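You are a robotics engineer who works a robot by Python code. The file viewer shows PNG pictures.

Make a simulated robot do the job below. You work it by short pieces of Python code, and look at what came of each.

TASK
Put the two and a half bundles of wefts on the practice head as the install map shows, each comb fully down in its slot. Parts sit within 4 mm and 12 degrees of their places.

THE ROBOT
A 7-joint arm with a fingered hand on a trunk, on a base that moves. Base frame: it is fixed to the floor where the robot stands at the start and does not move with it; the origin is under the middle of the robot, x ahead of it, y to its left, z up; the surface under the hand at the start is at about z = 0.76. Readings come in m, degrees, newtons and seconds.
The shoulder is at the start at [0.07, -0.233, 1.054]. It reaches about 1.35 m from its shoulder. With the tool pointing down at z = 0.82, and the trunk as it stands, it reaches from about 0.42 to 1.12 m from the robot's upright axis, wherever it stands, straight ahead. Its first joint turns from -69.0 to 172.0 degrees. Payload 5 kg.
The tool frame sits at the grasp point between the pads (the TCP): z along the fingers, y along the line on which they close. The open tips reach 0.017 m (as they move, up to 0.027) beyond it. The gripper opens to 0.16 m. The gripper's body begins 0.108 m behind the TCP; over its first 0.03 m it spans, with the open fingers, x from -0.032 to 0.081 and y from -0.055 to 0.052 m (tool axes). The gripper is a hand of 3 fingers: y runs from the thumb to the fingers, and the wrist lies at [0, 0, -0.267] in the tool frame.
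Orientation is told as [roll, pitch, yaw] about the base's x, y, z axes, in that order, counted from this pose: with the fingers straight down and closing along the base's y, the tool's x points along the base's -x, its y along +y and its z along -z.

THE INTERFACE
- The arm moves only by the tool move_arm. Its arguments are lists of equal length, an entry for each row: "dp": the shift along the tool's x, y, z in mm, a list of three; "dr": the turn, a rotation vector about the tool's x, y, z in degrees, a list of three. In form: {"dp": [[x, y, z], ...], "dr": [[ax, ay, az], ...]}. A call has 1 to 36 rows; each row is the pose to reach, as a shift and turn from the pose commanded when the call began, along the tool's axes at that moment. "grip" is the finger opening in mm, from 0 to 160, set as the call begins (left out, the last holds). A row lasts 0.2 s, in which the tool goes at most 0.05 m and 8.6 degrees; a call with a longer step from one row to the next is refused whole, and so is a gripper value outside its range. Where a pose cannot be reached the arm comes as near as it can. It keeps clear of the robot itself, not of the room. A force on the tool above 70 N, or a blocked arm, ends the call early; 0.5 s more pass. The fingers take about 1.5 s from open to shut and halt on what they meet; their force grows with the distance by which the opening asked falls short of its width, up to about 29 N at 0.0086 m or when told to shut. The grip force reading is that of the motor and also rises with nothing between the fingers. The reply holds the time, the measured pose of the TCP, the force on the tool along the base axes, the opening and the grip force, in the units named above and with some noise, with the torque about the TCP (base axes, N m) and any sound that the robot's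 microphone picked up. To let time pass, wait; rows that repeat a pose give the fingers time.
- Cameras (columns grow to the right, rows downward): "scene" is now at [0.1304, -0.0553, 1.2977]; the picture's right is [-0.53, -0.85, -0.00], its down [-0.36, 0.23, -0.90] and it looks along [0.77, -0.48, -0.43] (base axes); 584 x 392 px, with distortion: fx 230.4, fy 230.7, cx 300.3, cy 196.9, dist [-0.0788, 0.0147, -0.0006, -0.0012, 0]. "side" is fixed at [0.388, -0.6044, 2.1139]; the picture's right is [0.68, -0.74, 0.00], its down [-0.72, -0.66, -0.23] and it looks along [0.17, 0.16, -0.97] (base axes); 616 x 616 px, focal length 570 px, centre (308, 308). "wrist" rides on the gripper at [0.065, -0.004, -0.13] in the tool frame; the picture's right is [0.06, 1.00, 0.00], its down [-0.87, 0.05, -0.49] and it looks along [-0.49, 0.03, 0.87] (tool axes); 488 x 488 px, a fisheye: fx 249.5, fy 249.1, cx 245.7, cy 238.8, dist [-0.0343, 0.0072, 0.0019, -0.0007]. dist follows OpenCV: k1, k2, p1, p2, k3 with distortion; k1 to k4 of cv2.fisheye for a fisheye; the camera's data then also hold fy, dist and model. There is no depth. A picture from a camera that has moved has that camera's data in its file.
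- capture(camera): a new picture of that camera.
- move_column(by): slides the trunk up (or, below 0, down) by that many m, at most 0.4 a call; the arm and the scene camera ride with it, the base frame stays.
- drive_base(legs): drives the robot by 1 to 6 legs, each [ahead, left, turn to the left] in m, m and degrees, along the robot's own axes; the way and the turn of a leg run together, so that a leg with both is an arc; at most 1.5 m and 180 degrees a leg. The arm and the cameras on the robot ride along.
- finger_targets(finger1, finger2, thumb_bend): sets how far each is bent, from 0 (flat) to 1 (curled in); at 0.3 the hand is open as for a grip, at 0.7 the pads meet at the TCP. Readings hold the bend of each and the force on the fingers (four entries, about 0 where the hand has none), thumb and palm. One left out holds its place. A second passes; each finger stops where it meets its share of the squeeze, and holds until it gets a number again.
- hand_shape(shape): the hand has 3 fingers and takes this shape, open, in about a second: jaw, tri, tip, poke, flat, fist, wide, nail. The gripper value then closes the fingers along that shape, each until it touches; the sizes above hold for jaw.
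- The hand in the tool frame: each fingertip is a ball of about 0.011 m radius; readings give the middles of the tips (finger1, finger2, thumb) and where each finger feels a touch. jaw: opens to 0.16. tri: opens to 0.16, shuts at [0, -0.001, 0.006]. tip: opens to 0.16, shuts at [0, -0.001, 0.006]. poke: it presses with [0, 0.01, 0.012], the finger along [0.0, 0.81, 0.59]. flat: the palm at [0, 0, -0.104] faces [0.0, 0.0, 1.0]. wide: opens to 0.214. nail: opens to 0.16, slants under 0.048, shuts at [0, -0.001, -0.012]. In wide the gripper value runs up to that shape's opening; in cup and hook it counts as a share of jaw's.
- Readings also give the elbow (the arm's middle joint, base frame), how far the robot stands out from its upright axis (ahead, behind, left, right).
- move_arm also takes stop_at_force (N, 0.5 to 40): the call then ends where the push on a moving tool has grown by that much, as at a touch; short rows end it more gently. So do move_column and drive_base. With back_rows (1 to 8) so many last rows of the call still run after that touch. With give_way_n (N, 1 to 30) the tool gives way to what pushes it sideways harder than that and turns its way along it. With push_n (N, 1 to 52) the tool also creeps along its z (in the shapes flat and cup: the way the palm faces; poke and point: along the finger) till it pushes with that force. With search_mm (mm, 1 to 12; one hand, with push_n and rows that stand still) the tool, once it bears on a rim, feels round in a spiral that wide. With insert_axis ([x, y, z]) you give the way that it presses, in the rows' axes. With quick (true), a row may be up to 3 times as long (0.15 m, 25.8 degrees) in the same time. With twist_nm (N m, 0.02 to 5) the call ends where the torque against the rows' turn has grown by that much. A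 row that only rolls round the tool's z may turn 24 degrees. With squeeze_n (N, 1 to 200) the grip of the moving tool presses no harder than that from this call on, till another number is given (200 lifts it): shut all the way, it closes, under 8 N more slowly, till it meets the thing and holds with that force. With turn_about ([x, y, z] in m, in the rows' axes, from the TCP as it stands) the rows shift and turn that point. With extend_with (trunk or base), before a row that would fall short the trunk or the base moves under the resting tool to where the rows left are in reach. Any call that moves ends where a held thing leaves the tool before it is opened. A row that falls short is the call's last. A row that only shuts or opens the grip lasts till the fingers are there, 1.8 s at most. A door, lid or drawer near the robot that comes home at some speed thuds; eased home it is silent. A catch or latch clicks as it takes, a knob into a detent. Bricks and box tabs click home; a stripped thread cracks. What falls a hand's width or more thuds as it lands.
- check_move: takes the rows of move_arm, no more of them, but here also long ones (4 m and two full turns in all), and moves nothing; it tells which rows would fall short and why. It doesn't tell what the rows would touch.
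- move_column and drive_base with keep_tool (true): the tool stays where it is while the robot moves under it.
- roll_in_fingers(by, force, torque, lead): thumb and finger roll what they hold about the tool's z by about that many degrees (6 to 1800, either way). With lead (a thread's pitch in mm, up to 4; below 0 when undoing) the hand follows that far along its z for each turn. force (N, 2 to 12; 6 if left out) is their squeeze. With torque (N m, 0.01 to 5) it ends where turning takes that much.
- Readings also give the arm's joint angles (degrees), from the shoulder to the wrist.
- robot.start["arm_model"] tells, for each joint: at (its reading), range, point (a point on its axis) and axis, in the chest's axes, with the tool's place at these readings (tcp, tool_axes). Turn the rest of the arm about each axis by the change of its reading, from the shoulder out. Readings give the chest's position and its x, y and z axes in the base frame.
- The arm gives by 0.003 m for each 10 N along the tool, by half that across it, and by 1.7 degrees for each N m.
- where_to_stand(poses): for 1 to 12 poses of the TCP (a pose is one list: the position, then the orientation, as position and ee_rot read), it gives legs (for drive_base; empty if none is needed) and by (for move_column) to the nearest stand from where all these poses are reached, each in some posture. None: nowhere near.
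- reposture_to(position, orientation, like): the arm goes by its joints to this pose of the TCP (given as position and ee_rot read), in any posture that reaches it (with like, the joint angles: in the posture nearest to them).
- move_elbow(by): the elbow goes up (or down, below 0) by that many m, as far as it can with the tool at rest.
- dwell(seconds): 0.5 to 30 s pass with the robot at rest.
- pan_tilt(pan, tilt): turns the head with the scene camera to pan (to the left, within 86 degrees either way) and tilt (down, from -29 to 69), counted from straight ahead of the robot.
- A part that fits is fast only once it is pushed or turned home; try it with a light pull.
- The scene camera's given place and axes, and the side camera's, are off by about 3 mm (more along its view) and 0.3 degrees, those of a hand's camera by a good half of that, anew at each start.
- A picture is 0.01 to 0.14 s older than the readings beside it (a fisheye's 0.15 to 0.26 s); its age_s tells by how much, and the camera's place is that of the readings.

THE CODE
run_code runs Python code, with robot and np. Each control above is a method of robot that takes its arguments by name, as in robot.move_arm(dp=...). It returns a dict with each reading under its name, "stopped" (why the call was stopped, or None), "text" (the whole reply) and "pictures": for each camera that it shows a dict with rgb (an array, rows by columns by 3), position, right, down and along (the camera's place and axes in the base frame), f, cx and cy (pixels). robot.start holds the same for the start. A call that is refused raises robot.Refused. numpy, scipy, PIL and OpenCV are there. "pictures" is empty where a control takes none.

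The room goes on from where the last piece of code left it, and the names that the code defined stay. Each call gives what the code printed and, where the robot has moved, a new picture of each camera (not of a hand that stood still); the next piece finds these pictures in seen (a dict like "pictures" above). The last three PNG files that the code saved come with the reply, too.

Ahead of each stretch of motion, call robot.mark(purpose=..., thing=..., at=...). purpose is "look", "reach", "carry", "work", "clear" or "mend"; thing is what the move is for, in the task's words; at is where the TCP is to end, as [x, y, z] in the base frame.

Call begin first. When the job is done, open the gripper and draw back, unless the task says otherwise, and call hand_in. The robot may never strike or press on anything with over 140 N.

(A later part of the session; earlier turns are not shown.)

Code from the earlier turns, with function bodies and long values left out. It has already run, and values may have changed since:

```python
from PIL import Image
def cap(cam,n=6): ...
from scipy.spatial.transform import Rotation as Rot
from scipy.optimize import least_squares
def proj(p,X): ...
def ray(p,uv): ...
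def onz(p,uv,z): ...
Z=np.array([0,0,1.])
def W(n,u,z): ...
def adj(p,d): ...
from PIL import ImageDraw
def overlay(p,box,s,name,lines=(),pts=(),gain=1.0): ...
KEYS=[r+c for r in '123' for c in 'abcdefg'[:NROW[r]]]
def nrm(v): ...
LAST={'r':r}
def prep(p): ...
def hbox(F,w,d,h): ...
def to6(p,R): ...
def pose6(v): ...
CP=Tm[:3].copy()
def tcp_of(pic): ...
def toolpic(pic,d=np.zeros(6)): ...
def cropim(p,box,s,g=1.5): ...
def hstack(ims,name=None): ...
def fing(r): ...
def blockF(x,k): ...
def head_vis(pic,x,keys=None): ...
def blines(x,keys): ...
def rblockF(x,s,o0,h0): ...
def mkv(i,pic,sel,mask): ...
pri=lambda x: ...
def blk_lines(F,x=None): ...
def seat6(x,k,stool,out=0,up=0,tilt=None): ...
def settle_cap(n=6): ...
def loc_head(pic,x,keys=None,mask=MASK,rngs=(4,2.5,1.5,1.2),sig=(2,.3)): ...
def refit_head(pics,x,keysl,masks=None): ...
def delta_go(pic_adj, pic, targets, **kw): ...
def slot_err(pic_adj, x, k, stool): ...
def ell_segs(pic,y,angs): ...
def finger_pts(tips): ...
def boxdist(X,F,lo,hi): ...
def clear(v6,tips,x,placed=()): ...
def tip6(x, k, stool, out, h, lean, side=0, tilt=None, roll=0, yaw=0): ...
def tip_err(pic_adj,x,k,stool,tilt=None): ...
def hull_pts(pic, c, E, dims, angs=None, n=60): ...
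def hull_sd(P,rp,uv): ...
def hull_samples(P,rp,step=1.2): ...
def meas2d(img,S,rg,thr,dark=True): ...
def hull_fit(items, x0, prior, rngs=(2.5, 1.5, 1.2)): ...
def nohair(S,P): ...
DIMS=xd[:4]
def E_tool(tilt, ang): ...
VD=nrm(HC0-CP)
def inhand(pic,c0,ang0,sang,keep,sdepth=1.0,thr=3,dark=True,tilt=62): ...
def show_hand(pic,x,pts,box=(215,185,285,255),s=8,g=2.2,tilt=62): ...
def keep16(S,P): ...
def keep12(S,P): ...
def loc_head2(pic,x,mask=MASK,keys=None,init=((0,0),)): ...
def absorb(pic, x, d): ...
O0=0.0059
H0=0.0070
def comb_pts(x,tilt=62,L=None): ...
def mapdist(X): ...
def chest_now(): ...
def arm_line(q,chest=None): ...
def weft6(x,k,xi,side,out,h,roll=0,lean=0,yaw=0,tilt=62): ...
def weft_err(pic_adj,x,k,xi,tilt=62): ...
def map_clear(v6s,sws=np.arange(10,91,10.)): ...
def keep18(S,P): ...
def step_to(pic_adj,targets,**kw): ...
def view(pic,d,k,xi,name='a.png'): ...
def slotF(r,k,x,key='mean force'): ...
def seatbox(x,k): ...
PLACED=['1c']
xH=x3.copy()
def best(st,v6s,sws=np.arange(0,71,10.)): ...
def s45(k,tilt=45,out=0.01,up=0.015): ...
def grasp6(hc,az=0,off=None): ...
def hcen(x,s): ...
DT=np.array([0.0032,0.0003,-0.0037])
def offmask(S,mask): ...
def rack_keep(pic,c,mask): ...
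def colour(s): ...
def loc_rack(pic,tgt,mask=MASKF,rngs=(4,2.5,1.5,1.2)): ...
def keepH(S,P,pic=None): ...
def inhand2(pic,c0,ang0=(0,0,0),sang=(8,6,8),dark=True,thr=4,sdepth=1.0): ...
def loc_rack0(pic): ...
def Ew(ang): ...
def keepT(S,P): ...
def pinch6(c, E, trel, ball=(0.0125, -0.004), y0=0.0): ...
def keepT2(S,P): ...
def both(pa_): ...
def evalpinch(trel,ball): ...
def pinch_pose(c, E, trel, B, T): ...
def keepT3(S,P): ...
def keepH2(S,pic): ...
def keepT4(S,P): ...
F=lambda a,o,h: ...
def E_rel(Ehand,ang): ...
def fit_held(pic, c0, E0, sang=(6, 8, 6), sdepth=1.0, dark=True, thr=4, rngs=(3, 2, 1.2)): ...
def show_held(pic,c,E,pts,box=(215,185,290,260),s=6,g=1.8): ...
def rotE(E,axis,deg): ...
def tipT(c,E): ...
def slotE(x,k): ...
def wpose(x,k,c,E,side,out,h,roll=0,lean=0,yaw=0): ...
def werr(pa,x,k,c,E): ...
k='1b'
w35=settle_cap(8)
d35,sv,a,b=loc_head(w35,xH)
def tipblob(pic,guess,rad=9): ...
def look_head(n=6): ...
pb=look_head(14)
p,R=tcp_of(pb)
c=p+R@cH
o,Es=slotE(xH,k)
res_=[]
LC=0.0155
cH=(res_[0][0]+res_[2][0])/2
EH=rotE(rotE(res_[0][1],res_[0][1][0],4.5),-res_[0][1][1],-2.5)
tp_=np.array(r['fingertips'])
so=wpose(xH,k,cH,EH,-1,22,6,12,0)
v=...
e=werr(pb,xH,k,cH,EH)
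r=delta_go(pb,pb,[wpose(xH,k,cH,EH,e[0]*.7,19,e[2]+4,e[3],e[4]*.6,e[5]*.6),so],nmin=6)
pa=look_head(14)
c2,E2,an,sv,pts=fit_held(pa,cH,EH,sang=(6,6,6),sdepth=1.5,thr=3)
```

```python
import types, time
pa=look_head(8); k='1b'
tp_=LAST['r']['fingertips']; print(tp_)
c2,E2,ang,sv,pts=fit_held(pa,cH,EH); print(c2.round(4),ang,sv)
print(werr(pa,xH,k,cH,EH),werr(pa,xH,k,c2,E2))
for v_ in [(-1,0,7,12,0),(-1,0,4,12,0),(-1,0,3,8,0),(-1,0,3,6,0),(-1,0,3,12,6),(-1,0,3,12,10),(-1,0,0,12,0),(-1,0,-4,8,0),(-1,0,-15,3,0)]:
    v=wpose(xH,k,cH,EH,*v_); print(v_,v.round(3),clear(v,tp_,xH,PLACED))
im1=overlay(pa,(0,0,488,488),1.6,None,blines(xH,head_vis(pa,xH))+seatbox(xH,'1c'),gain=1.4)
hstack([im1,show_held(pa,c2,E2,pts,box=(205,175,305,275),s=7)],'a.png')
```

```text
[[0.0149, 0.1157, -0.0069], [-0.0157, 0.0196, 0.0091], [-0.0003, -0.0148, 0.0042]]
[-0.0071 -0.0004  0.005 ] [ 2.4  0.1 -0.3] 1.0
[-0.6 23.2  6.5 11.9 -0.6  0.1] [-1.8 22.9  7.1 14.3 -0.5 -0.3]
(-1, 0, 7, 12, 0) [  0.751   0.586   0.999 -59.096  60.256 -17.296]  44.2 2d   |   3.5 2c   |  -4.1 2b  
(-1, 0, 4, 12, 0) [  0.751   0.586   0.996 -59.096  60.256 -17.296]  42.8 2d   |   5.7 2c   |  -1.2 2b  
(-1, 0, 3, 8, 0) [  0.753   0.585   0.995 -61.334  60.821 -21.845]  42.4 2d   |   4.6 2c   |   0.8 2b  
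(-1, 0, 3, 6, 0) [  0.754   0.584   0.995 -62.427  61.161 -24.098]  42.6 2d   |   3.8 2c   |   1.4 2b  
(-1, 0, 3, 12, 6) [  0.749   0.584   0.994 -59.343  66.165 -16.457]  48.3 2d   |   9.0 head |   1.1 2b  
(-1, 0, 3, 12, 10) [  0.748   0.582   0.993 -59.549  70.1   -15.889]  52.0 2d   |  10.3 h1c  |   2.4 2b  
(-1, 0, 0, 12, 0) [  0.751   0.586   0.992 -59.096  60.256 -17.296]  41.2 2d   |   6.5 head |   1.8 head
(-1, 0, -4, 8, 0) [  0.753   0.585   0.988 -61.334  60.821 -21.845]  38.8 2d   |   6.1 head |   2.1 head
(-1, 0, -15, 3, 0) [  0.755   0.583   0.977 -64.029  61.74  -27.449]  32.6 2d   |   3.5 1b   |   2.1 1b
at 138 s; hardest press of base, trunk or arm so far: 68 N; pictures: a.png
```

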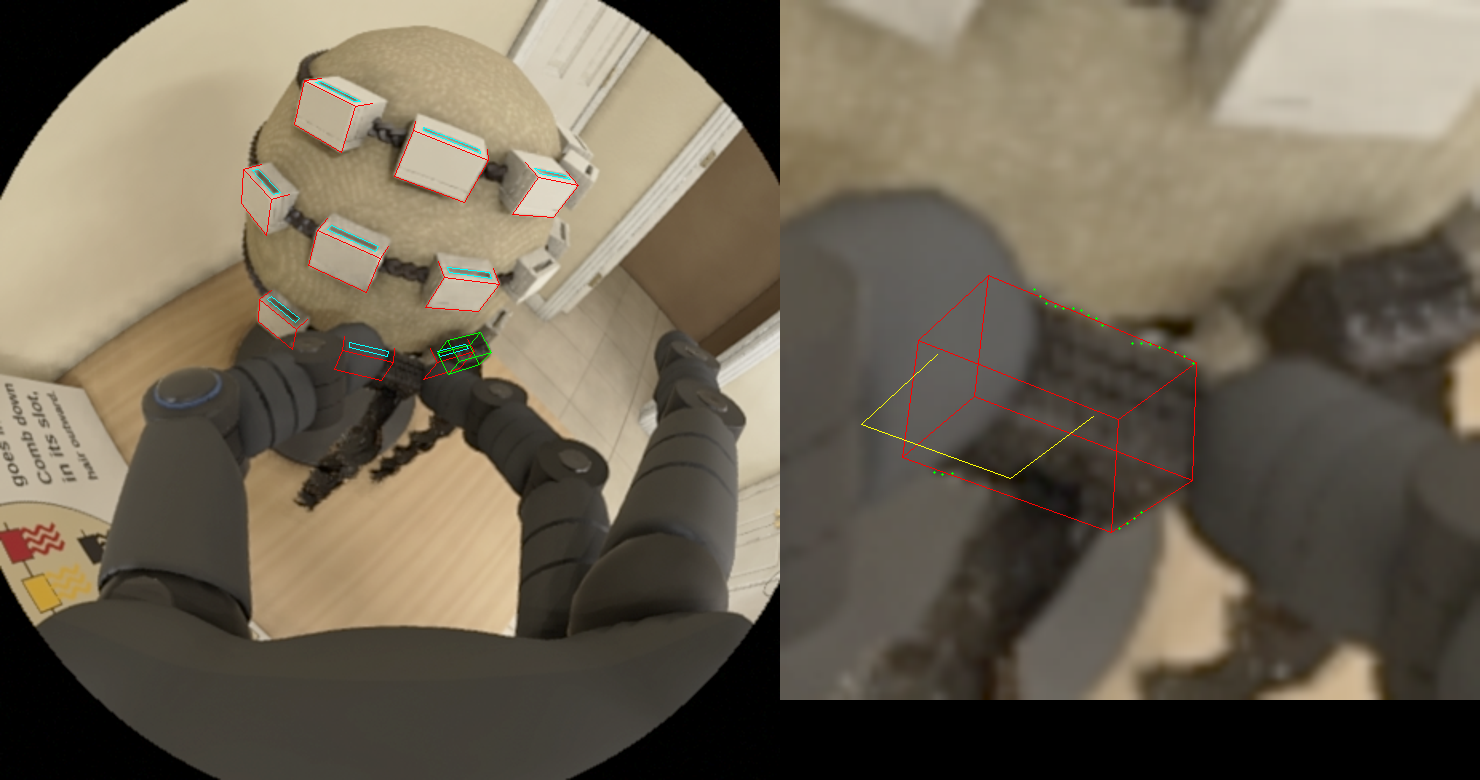

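```python
p,R=tcp_of(pa); hc=p+R@cH; Ew_=EH@R.T
uv=tipblob(pa,(191,315)); print(uv)
X=onz(pa,uv,hc[2]-0.19); o,Es=slotE(xH,k); print('tip offset',(Es@(np.ravel(X)-hc)*1e3).round(1))
X0=hc+np.array([-0.0004,0.0225,-0.19])@Ew_; print('rigid pred',(Es@(X0-hc)*1e3).round(1))
vs=[wpose(xH,k,cH,EH,*v_) for v_ in [(-.6,23,6.5,12,0),(-1,0,3.5,8,3),(-1,0,-4,8,0),(-1,0,-15.5,3,0),(-1,0,-15.5,6,0)]]
map_clear(vs); print(LAST['r']['joint angles'],mapdist(arm_line(LAST['r']['joint angles'])).min())
for v in vs: print(clear(v,tp_,xH,PLACED))
```

```text
[192.5564 312.024 ]
tip offset [  -7.1   14.4 -190. ]
rigid pred [ -39.4   24.5 -185.6]
[  0.737   0.569   0.998 -59.096  60.256 -17.296] map [0.08 0.08 0.08 0.09 0.1  0.12 0.13 0.13 0.13] m [31. 31. 32. 32. 33. 32. 18.  3. -4.]
[  0.752   0.584   0.995 -61.29   63.772 -21.302] map [0.07 0.07 0.07 0.07 0.08 0.09 0.11 0.12 0.12] m [22. 23. 23. 24. 25. 26. 26. 11. -4.]
[  0.753   0.585   0.988 -61.334  60.821 -21.845] map [0.08 0.08 0.08 0.08 0.09 0.11 0.12 0.12 0.12] m [21. 21. 22. 23. 24. 25. 22.  7. -7.]
[  0.755   0.583   0.976 -64.029  61.74  -27.449] map [0.07 0.06 0.06 0.06 0.07 0.09 0.11 0.11 0.11] m [15. 16. 17. 18. 19. 20. 21. 13. -3.]
[  0.754   0.584   0.976 -62.427  61.161 -24.098] map [0.07 0.07 0.07 0.07 0.08 0.1  0.11 0.11 0.11] m [18. 18. 19. 20. 21. 22. 23. 10. -5.]
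[23.1, 50.8, -11.6, 57.8, 9.7, -55.5, 137.1] 0.11729311111866791
 59.0 2d   |  21.0 2c   |  14.2 2b  
 45.4 2d   |   5.8 2c   |   0.9 2b  
 38.8 2d   |   6.1 head |   2.1 head
 32.4 2d   |   3.1 1b   |   1.6 1b  
 33.6 2d   |   3.0 1b   |   1.9 1b
at 138 s; hardest press of base, trunk or arm so far: 68 N; pictures: none, as the robot has not moved
```

```python
vs=[wpose(xH,k,cH,EH,*v_) for v_ in [(-.6,12,5,10.5,0),(-.6,1.3,3.5,10,0)]]
robot.mark(purpose='carry',thing='black weft to slot 1b',at=[float(x) for x in W(*wpose(xH,k,cH,EH,-1,1,-15.5,4)[:3])])
r=delta_go(pa,None,vs,step=0.006,acc=0.006,stop_at_force=5)
pa=look_head(8); print(werr(pa,xH,k,cH,EH)); fing(r); print(slotF(r,k,xH))
c2,E2,ang,sv,pts=fit_held(pa,cH,EH); print(c2.round(4),ang,sv,werr(pa,xH,k,c2,E2))
im1=overlay(pa,(140,120,340,340),3,None,blines(xH,head_vis(pa,xH))+seatbox(xH,'1c'),gain=1.4)
hstack([im1,show_held(pa,c2,E2,pts,box=(205,175,305,275),s=6)],'a.png')
```

```text
t 139.8 nuz [0.7505 0.582  0.9955] F [-0.5, 1.9, 0.2] w 0.122 ff 4.1 q [26.6, 50.8, -15.4, 53.2, 10.5, -53.5, 136.8] stop stopped in row 5: the force on the tool changed by as much as was asked; the commanded pose now lies on the row's line, as far along as the tool got
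[ 0.9  5.8  4.5 10.4  0.3  0.4]
    {'finger forces': [0.1, 2.8, 0.1, 0.0, 4.8, 0.0], 'fingertips': [[0.0149, 0.1157, -0.0069], [-0.0149, 0.0169, 0.0076], [-0.0001, -0.0196, 0.006]]}
[0.   1.96 0.2 ]
[-0.0076 -0.0027  0.0054] [9.2 5.6 2.8] 0.66 [-5.   3.5  5.3 19.6  6.1  2.7]
at 140 s; hardest press of base, trunk or arm so far: 68 N; pictures: scene, wrist, side, a.png
```

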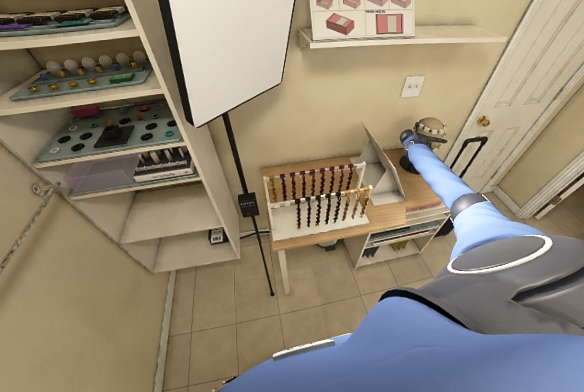

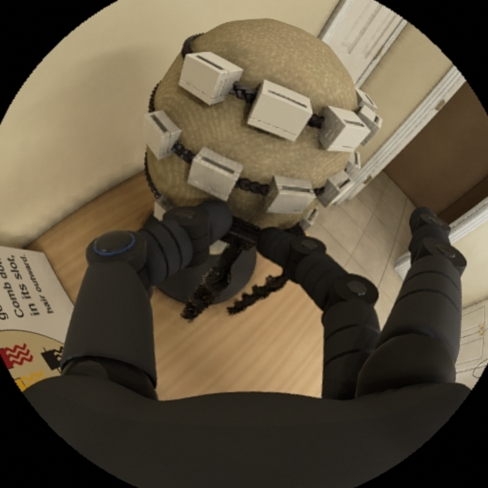

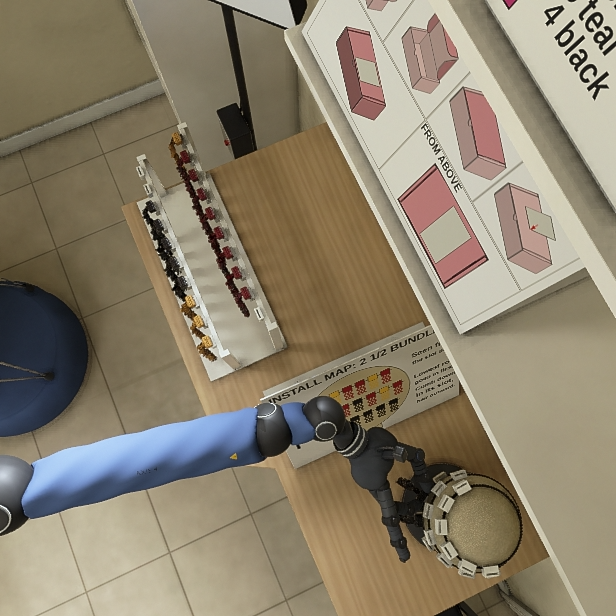

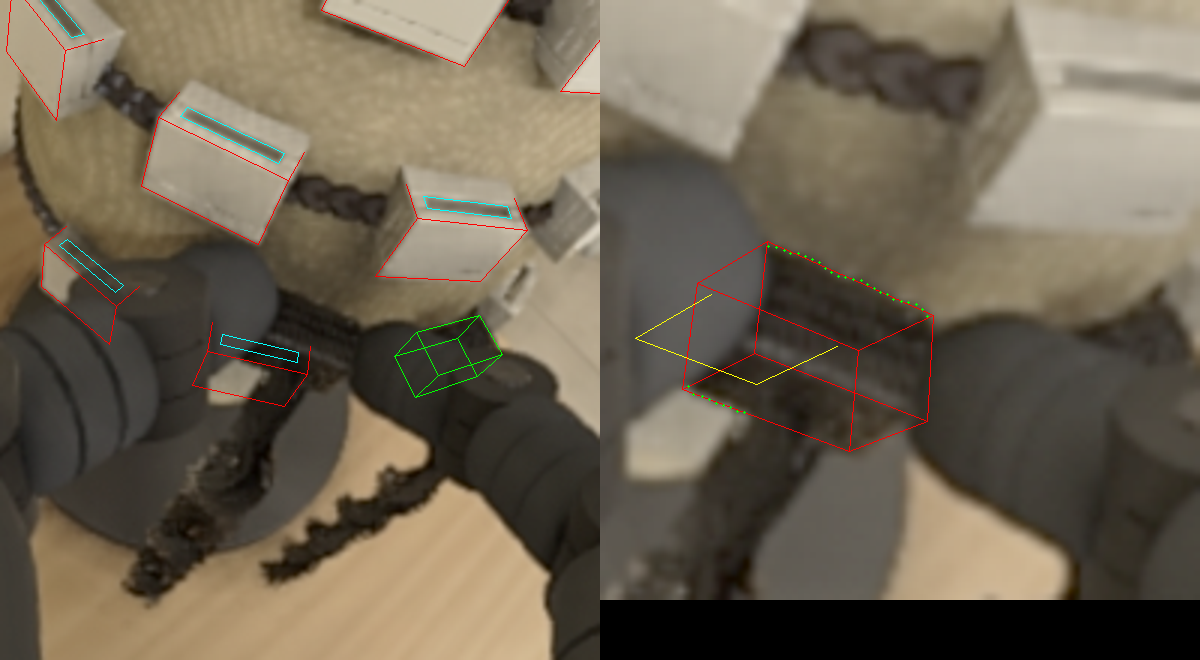

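```python
print(r['text'])
p,R=tcp_of(pa); print(clear(to6(p,R),r['fingertips'],xH,PLACED))
for t in r['fingertips']: print((Es@(p+R@(np.array(t)+DT)-o)*1e3).round(1))
sd=cap('side',8); sc=cap('scene',8)
hstack([cropim(sd,(380,440,500,580),5,1.6),cropim(pa,(150,170,320,300),5,2.0)],'a.png')
```

```text
time: 139.8
position: [0.461, -0.8303, 0.9955]
ee_rot: [30.3, 55.7, 132.1]
wrist_force: [-0.5, 1.9, 0.2]
ft_torque: [0.02, 0.01, 0.09]
width: 0.122
finger_force: 4.1
shape: fingers
bend: [0.1, 0.66, 0.67]
finger forces: [0.1, 2.8, 0.1, 0.0, 4.8, 0.0]
fingertips: [[0.0149, 0.1157, -0.0069], [-0.0149, 0.0169, 0.0076], [-0.0001, -0.0196, 0.006]]
touch: [-, [-0.0113, 0.0094, 0.0076], [0.0009, -0.0181, 0.012]]
joint angles: [26.6, 50.8, -15.4, 53.2, 10.5, -53.5, 136.8]
elbow: [0.0072, -0.3036, 1.217]
joints allow a turn about the tool's z of: [220.0, -360.0]
trunk travel left (down, up): [-0.915, 0.025]
robot x, y, heading: [-0.1375, 0.3988, -10.3]
stands out: [0.864, 0.28, 0.28, 1.163]
chest position: [-0.1352, 0.3833, 1.5243]
chest axes: [[0.9843, -0.1762, -0.0034], [0.1763, 0.9843, 0.0066], [0.0022, -0.0071, 1.0]]
head pan, tilt: [-24.9, 48.0]
hardest press of base, trunk or arm so far: 68 N
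stops so far: 1
stopped in row 5: the force on the tool changed by as much as was asked; the commanded pose now lies on the row's line, as far along as the tool got
 47.6 2d   |   8.2 2c   |   2.5 2b  
[107.8   8.4  88.6]
[22.7 14.2 28.7]
[-16.4   9.5  31.3]
at 140 s; hardest press of base, trunk or arm so far: 68 N; pictures: a.png
```

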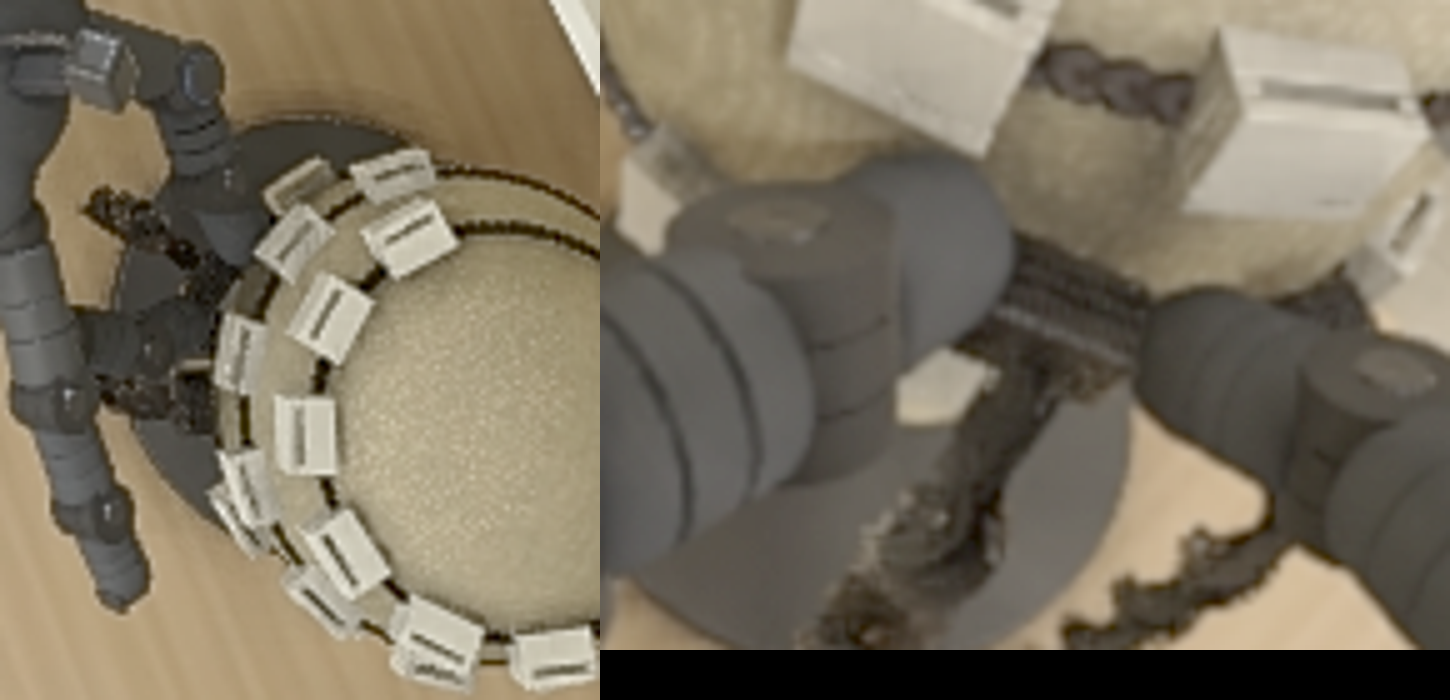

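```python
C=W(xH[0],xH[1],0)
def ring(z,r,n=72): 
    a=np.linspace(0,2*np.pi,n+1); P=C+np.c_[r*np.cos(a),r*np.sin(a),z+0*a]; return [(P[i],P[i+1],(255,0,0)) for i in range(n)]
L=[]
for z,r_ in [(0.95,.0825),(0.97,.0825),(0.99,.0825),(1.008,.0825),(1.03,.0795),(1.05,.071),(1.07,.0544)]: L+=ring(z,r_)
im=overlay(pa,(120,0,400,260),4,None,L,gain=1.5)
hstack([im],'a.png')
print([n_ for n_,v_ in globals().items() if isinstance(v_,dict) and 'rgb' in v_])
```

```text
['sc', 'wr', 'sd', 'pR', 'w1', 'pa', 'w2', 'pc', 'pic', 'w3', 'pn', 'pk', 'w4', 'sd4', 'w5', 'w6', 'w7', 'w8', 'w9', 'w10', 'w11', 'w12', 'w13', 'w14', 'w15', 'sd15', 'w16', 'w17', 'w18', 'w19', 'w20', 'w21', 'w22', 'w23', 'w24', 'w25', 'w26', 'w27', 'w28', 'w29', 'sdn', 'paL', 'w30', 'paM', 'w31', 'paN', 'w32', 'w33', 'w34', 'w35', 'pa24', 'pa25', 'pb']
at 140 s; hardest press of base, trunk or arm so far: 68 N; pictures: a.png
```

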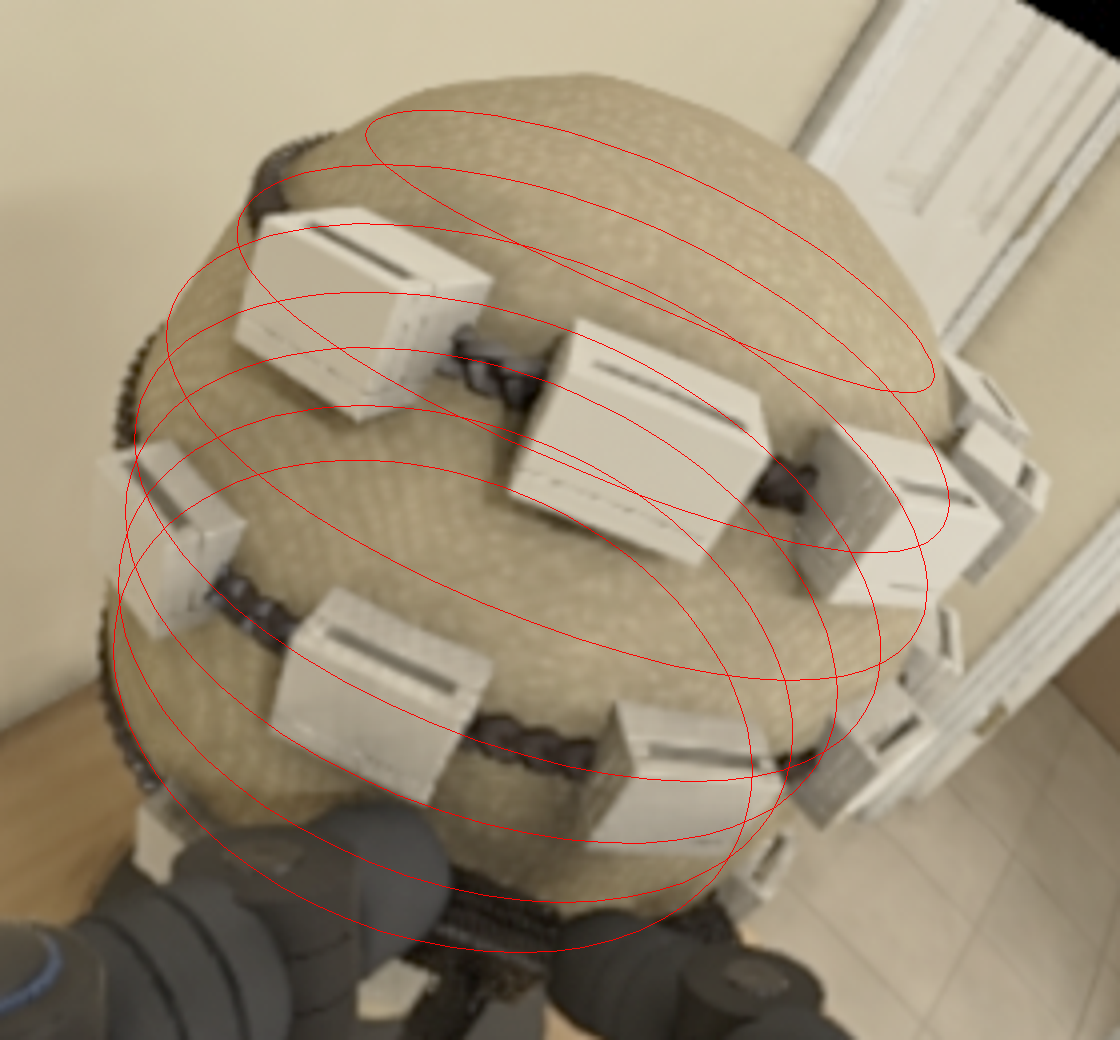

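```python
sil=np.array([(432,88),(590,72),(700,108),(832,178),(900,275),(940,350),(380,108),(250,208),(205,265),(165,325),(108,580),(898,680),(740,868),(680,905)])/4+[120,0]-.5
def ell_res(y,pic,uv):
    D=np.array([np.ravel(ray(pic,q)) for q in uv]); S=np.array([1/y[0],1/y[0],1/y[1]]); o_=(pic['position']-C-Z*y[2])*S; d=nrm(D*S)
    return (np.linalg.norm(np.cross(o_,d),axis=1)-1)*y[0]*1e3
f=least_squares(lambda y:ell_res(y,pa,sil),[.085,.11,.98]); print(f.x,f.fun.round(1))
yE=f.x
for z in [0.942,0.9607,0.975,0.99,1.004,1.0225,1.049,1.0678]: print(z,round(yE[0]*np.sqrt(1-((z-yE[2])/yE[1])**2),4))
```

```text
[0.0863 0.1075 0.9875] [ 0.9  0.1 -1.8  0.2 -0.4  1.3  1.  -0.3 -0.9 -0.5 -0.7  0.4  0.4  0.3]
0.942 0.0782
0.9607 0.0836
0.975 0.0857
0.99 0.0863
1.004 0.0853
1.0225 0.0816
1.049 0.0708
1.0678 0.0574
at 140 s; hardest press of base, trunk or arm so far: 68 N; pictures: none, as the robot has not moved
```

```python
r=robot.dwell(seconds=0.6); LAST['r']=r
print({k_:r[k_] for k_ in r if k_ in('mean force','wrist_force','ft_torque','touch','finger forces','fingertips','bend')}); print(slotF(r,k,xH))
print([k_ for k_ in r])
tp=toolpic(pa); im=cropim(pa,(180,185,300,265),10,2.0); d=ImageDraw.Draw(im)
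for t in r['fingertips'][1:]:
    X=np.array(t)+DT; q=(proj(tp,X)[0]+.5-[180,185])*10; rad=0.011*249/np.linalg.norm(X-CP)*10; d.ellipse([q[0]-rad,q[1]-rad,q[0]+rad,q[1]+rad],outline=(255,0,0))
im.save('a.png')
```

```text
{'wrist_force': [-0.3, -0.1, -0.5], 'mean force': [0.47, 1.76, -0.14], 'ft_torque': [0.01, -0.02, 0.05], 'bend': [0.1, 0.64, 0.68], 'finger forces': [0.0, 7.0, 0.0, 0.0, 7.2, 0.0], 'fingertips': [[0.0149, 0.1157, -0.0069], [-0.0156, 0.0213, 0.0095], [0.0004, -0.0132, 0.0039]], 'touch': [None, [-0.0129, 0.0142, 0.0077], [-0.0023, -0.0084, 0.0047]]}
[-0.9   1.58 -0.14]
['stopped', 'text', 'time', 'position', 'ee_rot', 'wrist_force', 'mean force', 'ft_torque', 'width', 'finger_force', 'shape', 'bend', 'finger forces', 'fingertips', 'touch', 'joint angles', 'elbow', 'trunk travel left (down, up)', 'robot x, y, heading', 'stands out', 'chest position', 'chest axes', 'head pan, tilt', 'hardest press of base, trunk or arm so far', 'stops so far', 'pictures']
at 141 s; hardest press of base, trunk or arm so far: 68 N; pictures: scene, wrist, side, a.png
```

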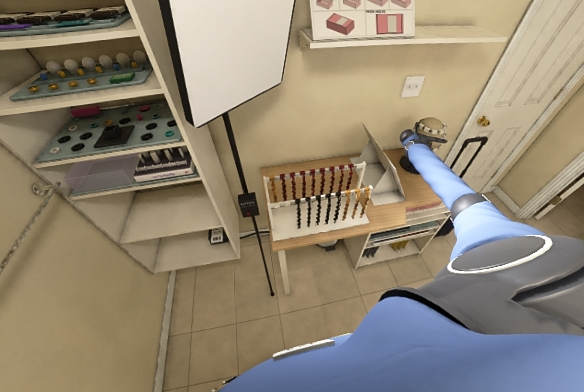

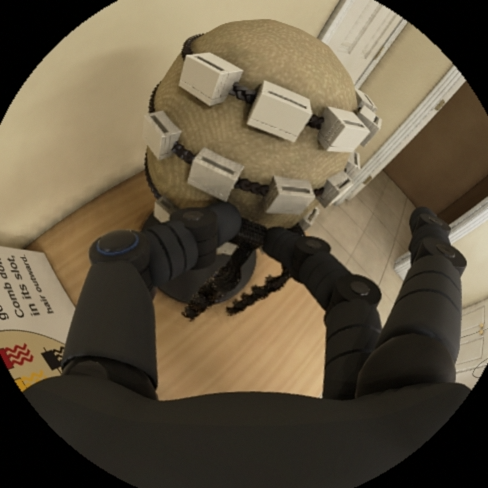

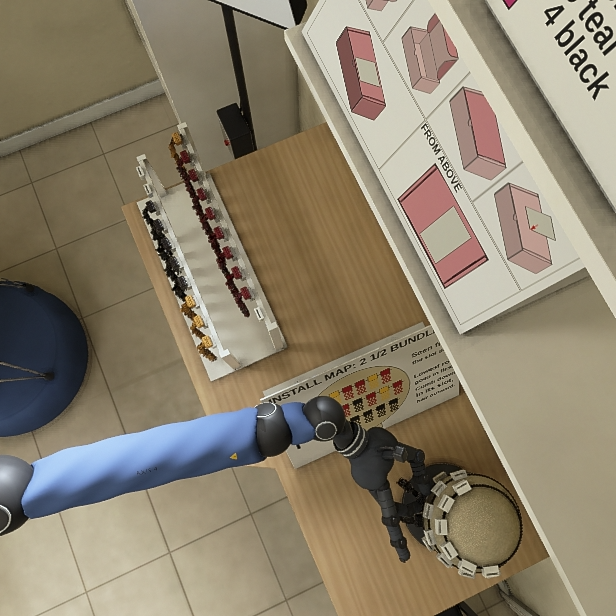

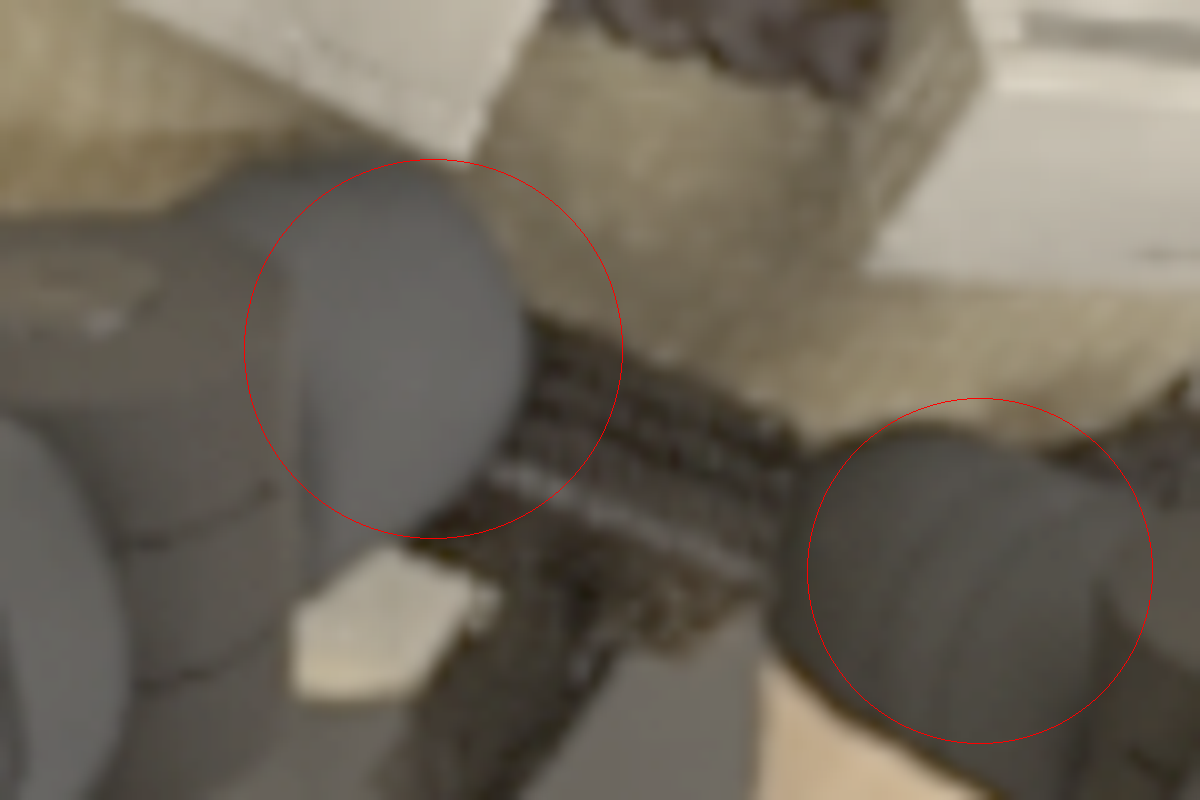

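```python
pOld=pa; pa=look_head(8); tp_=r['fingertips']
c2,E2,ang,sv,pts=fit_held(pa,cH+[0,0.0015,0],EH); print(c2.round(4),ang,sv,werr(pa,xH,k,c2,E2),werr(pa,xH,k,cH+[0,0.0015,0],EH))
p,R=tcp_of(pa)
for t in tp_[1:]: print((Es@(p+R@(np.array(t)+DT)-o)*1e3).round(1))
print('hdr',(Es@(p+R@c2-o)*1e3).round(1))
def balls(pic,tips,box,s,g=2.0,im=None):
    tp=toolpic(pic); im=im or cropim(pic,box,s,g); d=ImageDraw.Draw(im)
    for t in tips[1:]:
        X=np.array(t)+DT; q=(proj(tp,X)[0]+.5-box[:2])*s; rad=0.011*249/np.linalg.norm(X-CP)*s; d.ellipse([q[0]-rad,q[1]-rad,q[0]+rad,q[1]+rad],outline=(0,128,255))
    return im
box=(180,185,300,265)
balls(pa,tp_,box,10,im=show_held(pa,c2,E2,pts,box=box,s=10,g=2.0)).save('a.png')
print(tipblob(pa,(190,313)),tipblob(pOld,(188,313)))
```

```text
[-0.0072  0.0004  0.005 ] [1.2 5.3 1. ] 0.78 [ 0.8  3.7  6.3 11.6  5.6  1.1] [ 2.3  5.9  5.5 10.4  0.3  0.6]
[27.2 12.8 29. ]
[-10.7  11.   35.1]
hdr [ 5.4 11.7 27.6]
[191.1445 311.528 ] [189.6716 311.8884]
at 141 s; hardest press of base, trunk or arm so far: 68 N; pictures: a.png
```

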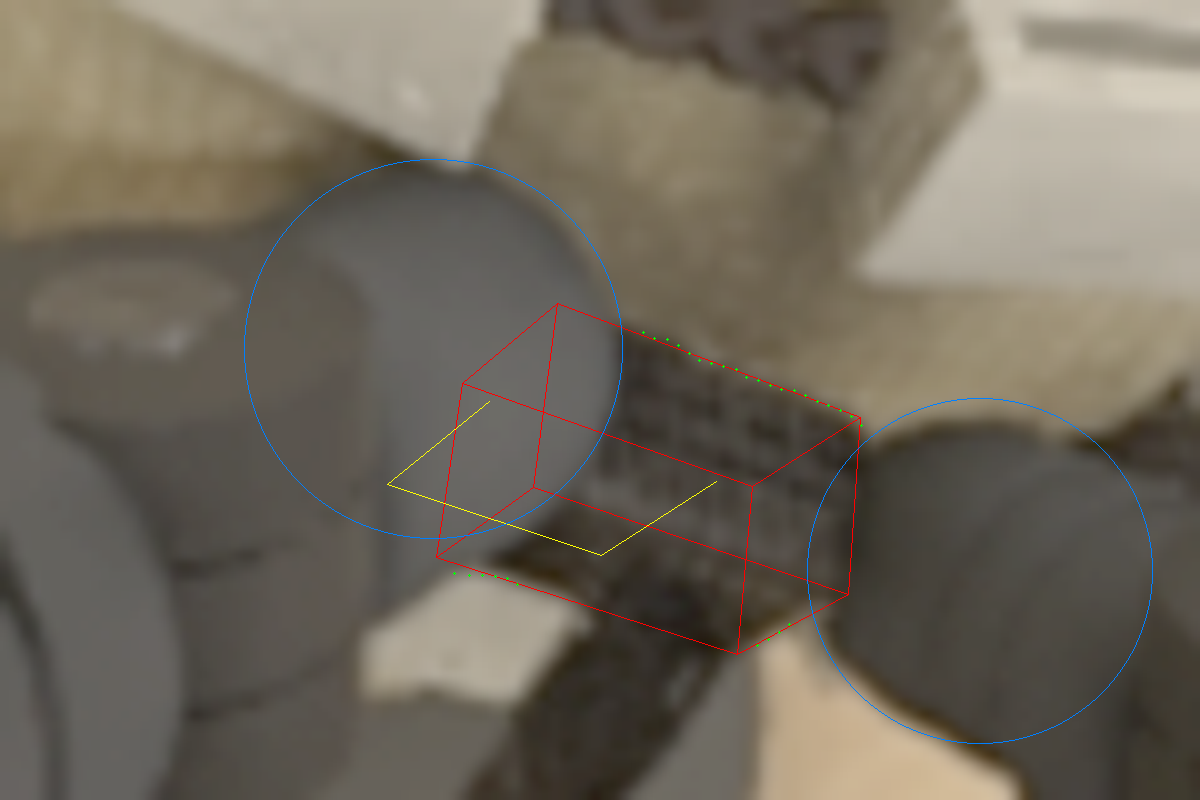

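```python
cH,EH=c2.copy(),E2.copy()
def clear(v6,tips,x,placed=()):
    p,R=pose6(v6); res=[]
    for fp in finger_pts(tips):
        X=np.array([p+R@a for a,_ in fp]); rad=np.array([b for _,b in fp]); best=(1,'')
        q=X-W(x[0],x[1],yE[2]); S=np.array([yE[0],yE[0],yE[1]]); k0=np.linalg.norm(q/S,axis=1); k1=np.linalg.norm(q/S**2,axis=1); d=k0*(k0-1)/k1-rad; best=min(best,(d.min(),'head'))
        for k in KEYS:
            F,_=blockF(x,k); best=min(best,((boxdist(X,F,np.array([-.0125,-.015,-.0188]),np.array([.0125,.0041,0]))-rad).min(),k))
            if k in placed: best=min(best,((boxdist(X,F,np.array([-.011,-.001,0]),np.array([.011,.013,.014]))-rad).min(),'h'+k))
        res.append('%5.1f %-4s'%(best[0]*1e3,best[1]))
    return ' | '.join(res)
P_=[(0.3,3.3,4.5,11.6,6),(-.2,2,3,11.3,6.5),(-.6,0.5,1.8,11,7),(-.8,0.3,0.3,11,7),(-.8,0.3,-1,11,7),(-.8,0.3,-2.2,11,7)]
vs=[wpose(xH,k,cH,EH,*v_) for v_ in P_]
for v in vs: print(clear(v,tp_,xH,PLACED))
r=step_to(pa,vs+[vs[-1]]*2)
print(slotF(r,k,xH)); fing(r)
pa=look_head(8); c2,E2,ang,sv,pts=fit_held(pa,cH,EH); print(c2.round(4),ang,sv,werr(pa,xH,k,c2,E2),werr(pa,xH,k,cH,EH),tipblob(pa,(191,312)))
balls(pa,r['fingertips'],box,6,im=show_held(pa,c2,E2,pts,box=box,s=6,g=2.0)).save('a.png')
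```

```text
47.8 2d   |   8.6 head |   0.8 2b  
 46.5 2d   |   7.4 head |   1.7 2b  
 45.2 2d   |   6.0 head |   1.2 head
 44.3 2d   |   5.8 head |   1.0 head
 43.8 2d   |   5.8 head |   0.9 head
 43.4 2d   |   5.9 head |   0.9 head
t 141.9 nuz [0.7509 0.5804 0.9925] F [-0.9, 2.9, 1.0] w 0.1252 ff 2.0 q [27.8, 50.4, -17.7, 51.8, 13.2, -54.0, 136.0] stop stopped in row 5: the held thing left the tool; the commanded pose is now the measured one
[0.13 3.03 1.  ]
    {'finger forces': [0.0, 0.8, 0.0, 0.1, 3.8, 0.0], 'fingertips': [[0.0149, 0.1157, -0.0069], [-0.0146, 0.0148, 0.0064], [-0.0003, -0.0245, 0.0066]]}
[-0.0098 -0.002   0.0037] [  6.3  16.7 -22. ] 1.34 [  0.9  -0.    4.5  18.1  21.3 -23.4] [ 1.   3.4  3.7 10.7  6.7 -0.2] [191.9472 307.9102]
at 144 s; hardest press of base, trunk or arm so far: 68 N; pictures: scene, wrist, side, a.png
```

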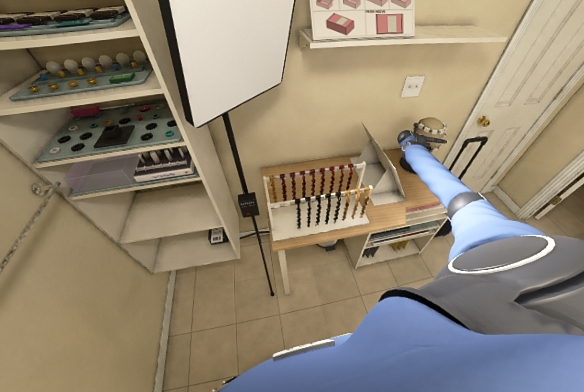

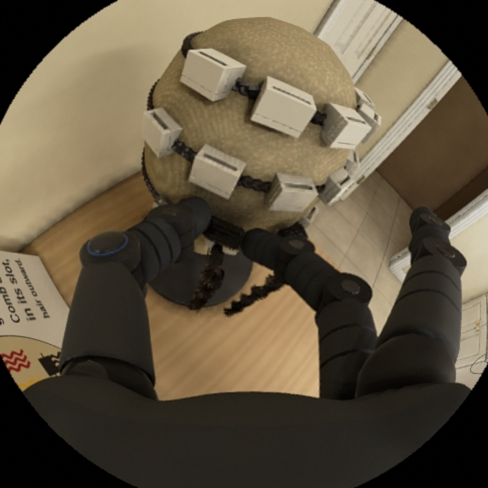

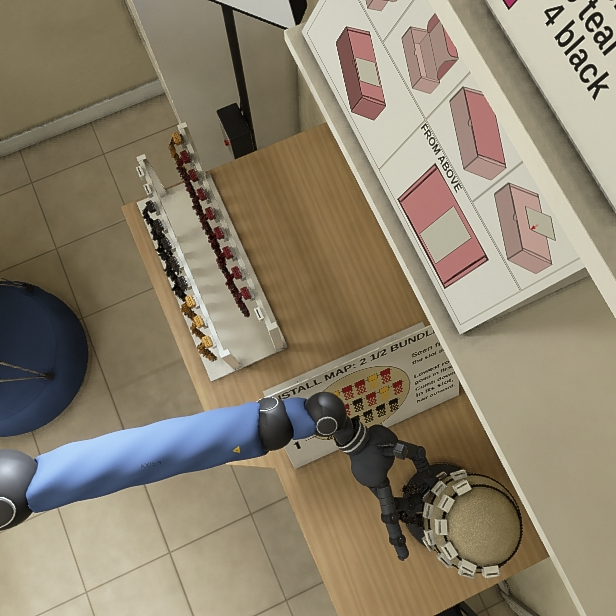

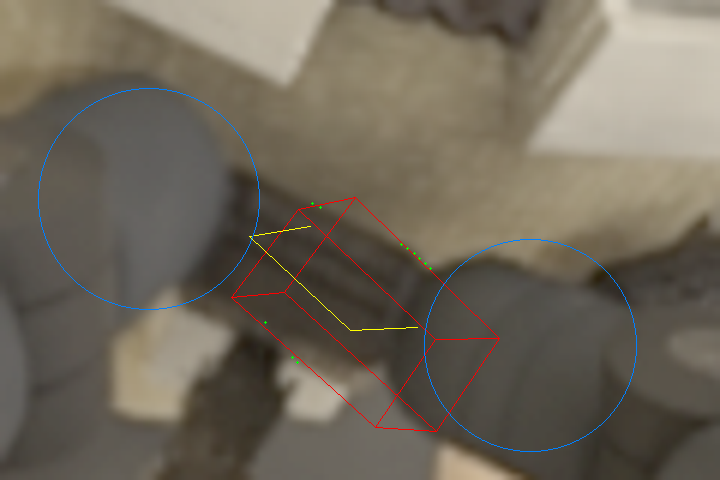

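```python
print(r['text'])
w=cap('wrist',12); d_,sv,a_,b_=loc_head(w,xH); pa=adj(w,d_); print(d_.round(2),sv,a_,b_)
p,R=tcp_of(pa)
for t in r['fingertips'][1:]: print((Es@(p+R@(np.array(t)+DT)-o)*1e3).round(1))
print(clear(to6(p,R),r['fingertips'],xH,PLACED))
box=(160,180,300,280)
im=overlay(pa,box,9,None,blines(xH,['1b','1a'])+seatbox(xH,'1b'),gain=2.2)
hstack([im],'a.png')
```

```text
time: 141.9
position: [0.462, -0.829, 0.9925]
ee_rot: [32.5, 56.1, 132.6]
wrist_force: [-0.9, 2.9, 1.0]
ft_torque: [0.03, -0.03, 0.06]
width: 0.1252
finger_force: 2.0
shape: fingers
bend: [0.1, 0.68, 0.66]
finger forces: [0.0, 0.8, 0.0, 0.1, 3.8, 0.0]
fingertips: [[0.0149, 0.1157, -0.0069], [-0.0146, 0.0148, 0.0064], [-0.0003, -0.0245, 0.0066]]
touch: [-, [-0.0124, 0.0065, 0.0077], [0.0047, -0.0244, 0.0179]]
joint angles: [27.8, 50.4, -17.7, 51.8, 13.2, -54.0, 136.0]
elbow: [0.0148, -0.301, 1.2154]
joints allow a turn about the tool's z of: [220.0, -360.0]
trunk travel left (down, up): [-0.915, 0.025]
robot x, y, heading: [-0.1374, 0.3988, -10.2]
stands out: [0.867, 0.28, 0.28, 1.159]
chest position: [-0.1346, 0.384, 1.5242]
chest axes: [[0.9844, -0.1759, -0.0037], [0.1759, 0.9844, 0.0066], [0.0025, -0.0072, 1.0]]
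head pan, tilt: [-24.9, 48.0]
hardest press of base, trunk or arm so far: 68 N
stops so far: 1
stopped in row 5: the held thing left the tool; the commanded pose is now the measured one
[-4.14 -0.18 -0.16  0.14  0.04  0.42] 0.6514768035447089 60 65
[19.6 15.4 26.7]
[-21.6   8.5  26.7]
 48.3 2d   |   9.4 head |   3.1 head
at 144 s; hardest press of base, trunk or arm so far: 68 N; pictures: a.png
```

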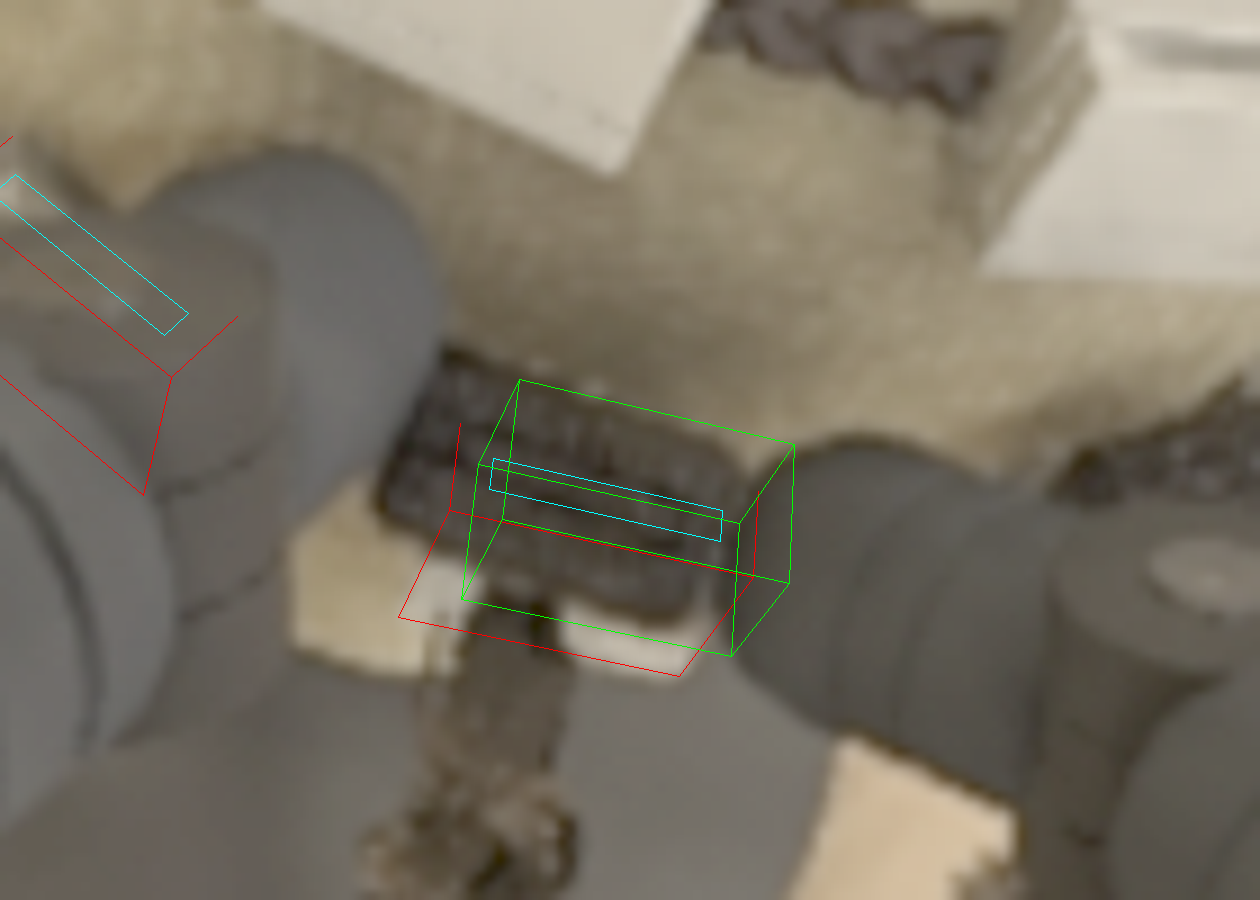

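```python
img=prep(pa)
def Eslot(Es,a): return Es@Rot.from_rotvec(np.radians(-a[0]*Es[1]+a[1]*Es[0]+a[2]*Z)).as_matrix().T
pts_m=np.array([(450,352),(500,360),(560,380),(620,398),(690,425),(725,447),(738,480),(722,540),(705,590),(685,618),(650,622),(600,606),(450,548),(410,532),(382,515),(376,490),(392,450)])/9+[160,180]-.5
res_=[]
for lean0 in (10,25,40,55):
  for h0 in (12,22):
    f=least_squares(lambda x:np.r_[hull_sd(*hull_pts(pa,o+x[:3]*1e-3@Es,Eslot(Es,x[3:]),DIMS),pts_m)/.4,(x[3]-12)/10,x[5]/10],[-5.8,12,h0,12,lean0,0],loss='soft_l1')
    x=f.x; E_=Eslot(Es,x[3:]); c_=x[:3]*1e-3@Es
    print(x.round(1),round(f.cost,1),'comb corners',[(Es@(c_+np.array([a,-O0,-H0-LC])@E_)*1e3).round(1) for a in(-.0085,.0085)]); res_.append((f.cost,x))
x=min(res_,key=lambda a:a[0])[1]; E_=Eslot(Es,x[3:]); c_=o+x[:3]*1e-3@Es
F_=lambda a,o_,h:c_+np.array([a,o_,h+0.0063])@E_
box=(175,195,275,285)
im=overlay(pa,box,7,None,hbox(F_,0.0217,0.0122,0.0126),gain=2.6)
a=pa['rgb'].astype(float); a=np.clip((a-15)*3.2,0,255).astype(np.uint8)
im2=Image.fromarray(a).crop(box).resize((700,630),Image.LANCZOS)
hstack([im,im2],'a.png')
uv=tipblob(pa,(192,306)); X=onz(pa,uv,c_[2]-0.19); print(uv,'tip offset',(Es@(np.ravel(X)-c_)*1e3).round(1))
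```

```text
[-7.   7.8 12.7  4.8 30.2 -7. ] 3.6 comb corners [array([-15.7,  -9.4,  -2.8]), array([ 1.1, -7.8, -4.7])]
[-7.   7.8 12.7  4.8 30.2 -7. ] 3.6 comb corners [array([-15.7,  -9.4,  -2.8]), array([ 1.1, -7.8, -4.7])]
[-7.   7.8 12.7  4.8 30.2 -7. ] 3.6 comb corners [array([-15.7,  -9.4,  -2.8]), array([ 1.1, -7.8, -4.7])]
[-7.   7.8 12.7  4.8 30.2 -7. ] 3.6 comb corners [array([-15.7,  -9.4,  -2.8]), array([ 1.1, -7.8, -4.7])]
[-6.8  7.2 12.   8.  39.1 -4. ] 5.4 comb corners [array([-17. , -11.8,  -0.2]), array([ -0.2, -11.5,  -2.8])]
[-6.8  7.2 12.   8.  39.1 -4. ] 5.4 comb corners [array([-17. , -11.8,  -0.2]), array([ -0.2, -11.5,  -2.8])]
[-6.8  7.2 12.   8.  39.1 -4. ] 5.4 comb corners [array([-17. , -11.8,  -0.2]), array([ -0.2, -11.5,  -2.8])]
[-6.8  7.2 12.   8.  39.1 -4. ] 5.4 comb corners [array([-17. , -11.8,  -0.2]), array([ -0.2, -11.5,  -2.8])]
[193.0183 303.4335] tip offset [  12.5   -2.8 -190. ]
at 144 s; hardest press of base, trunk or arm so far: 68 N; pictures: a.png
```

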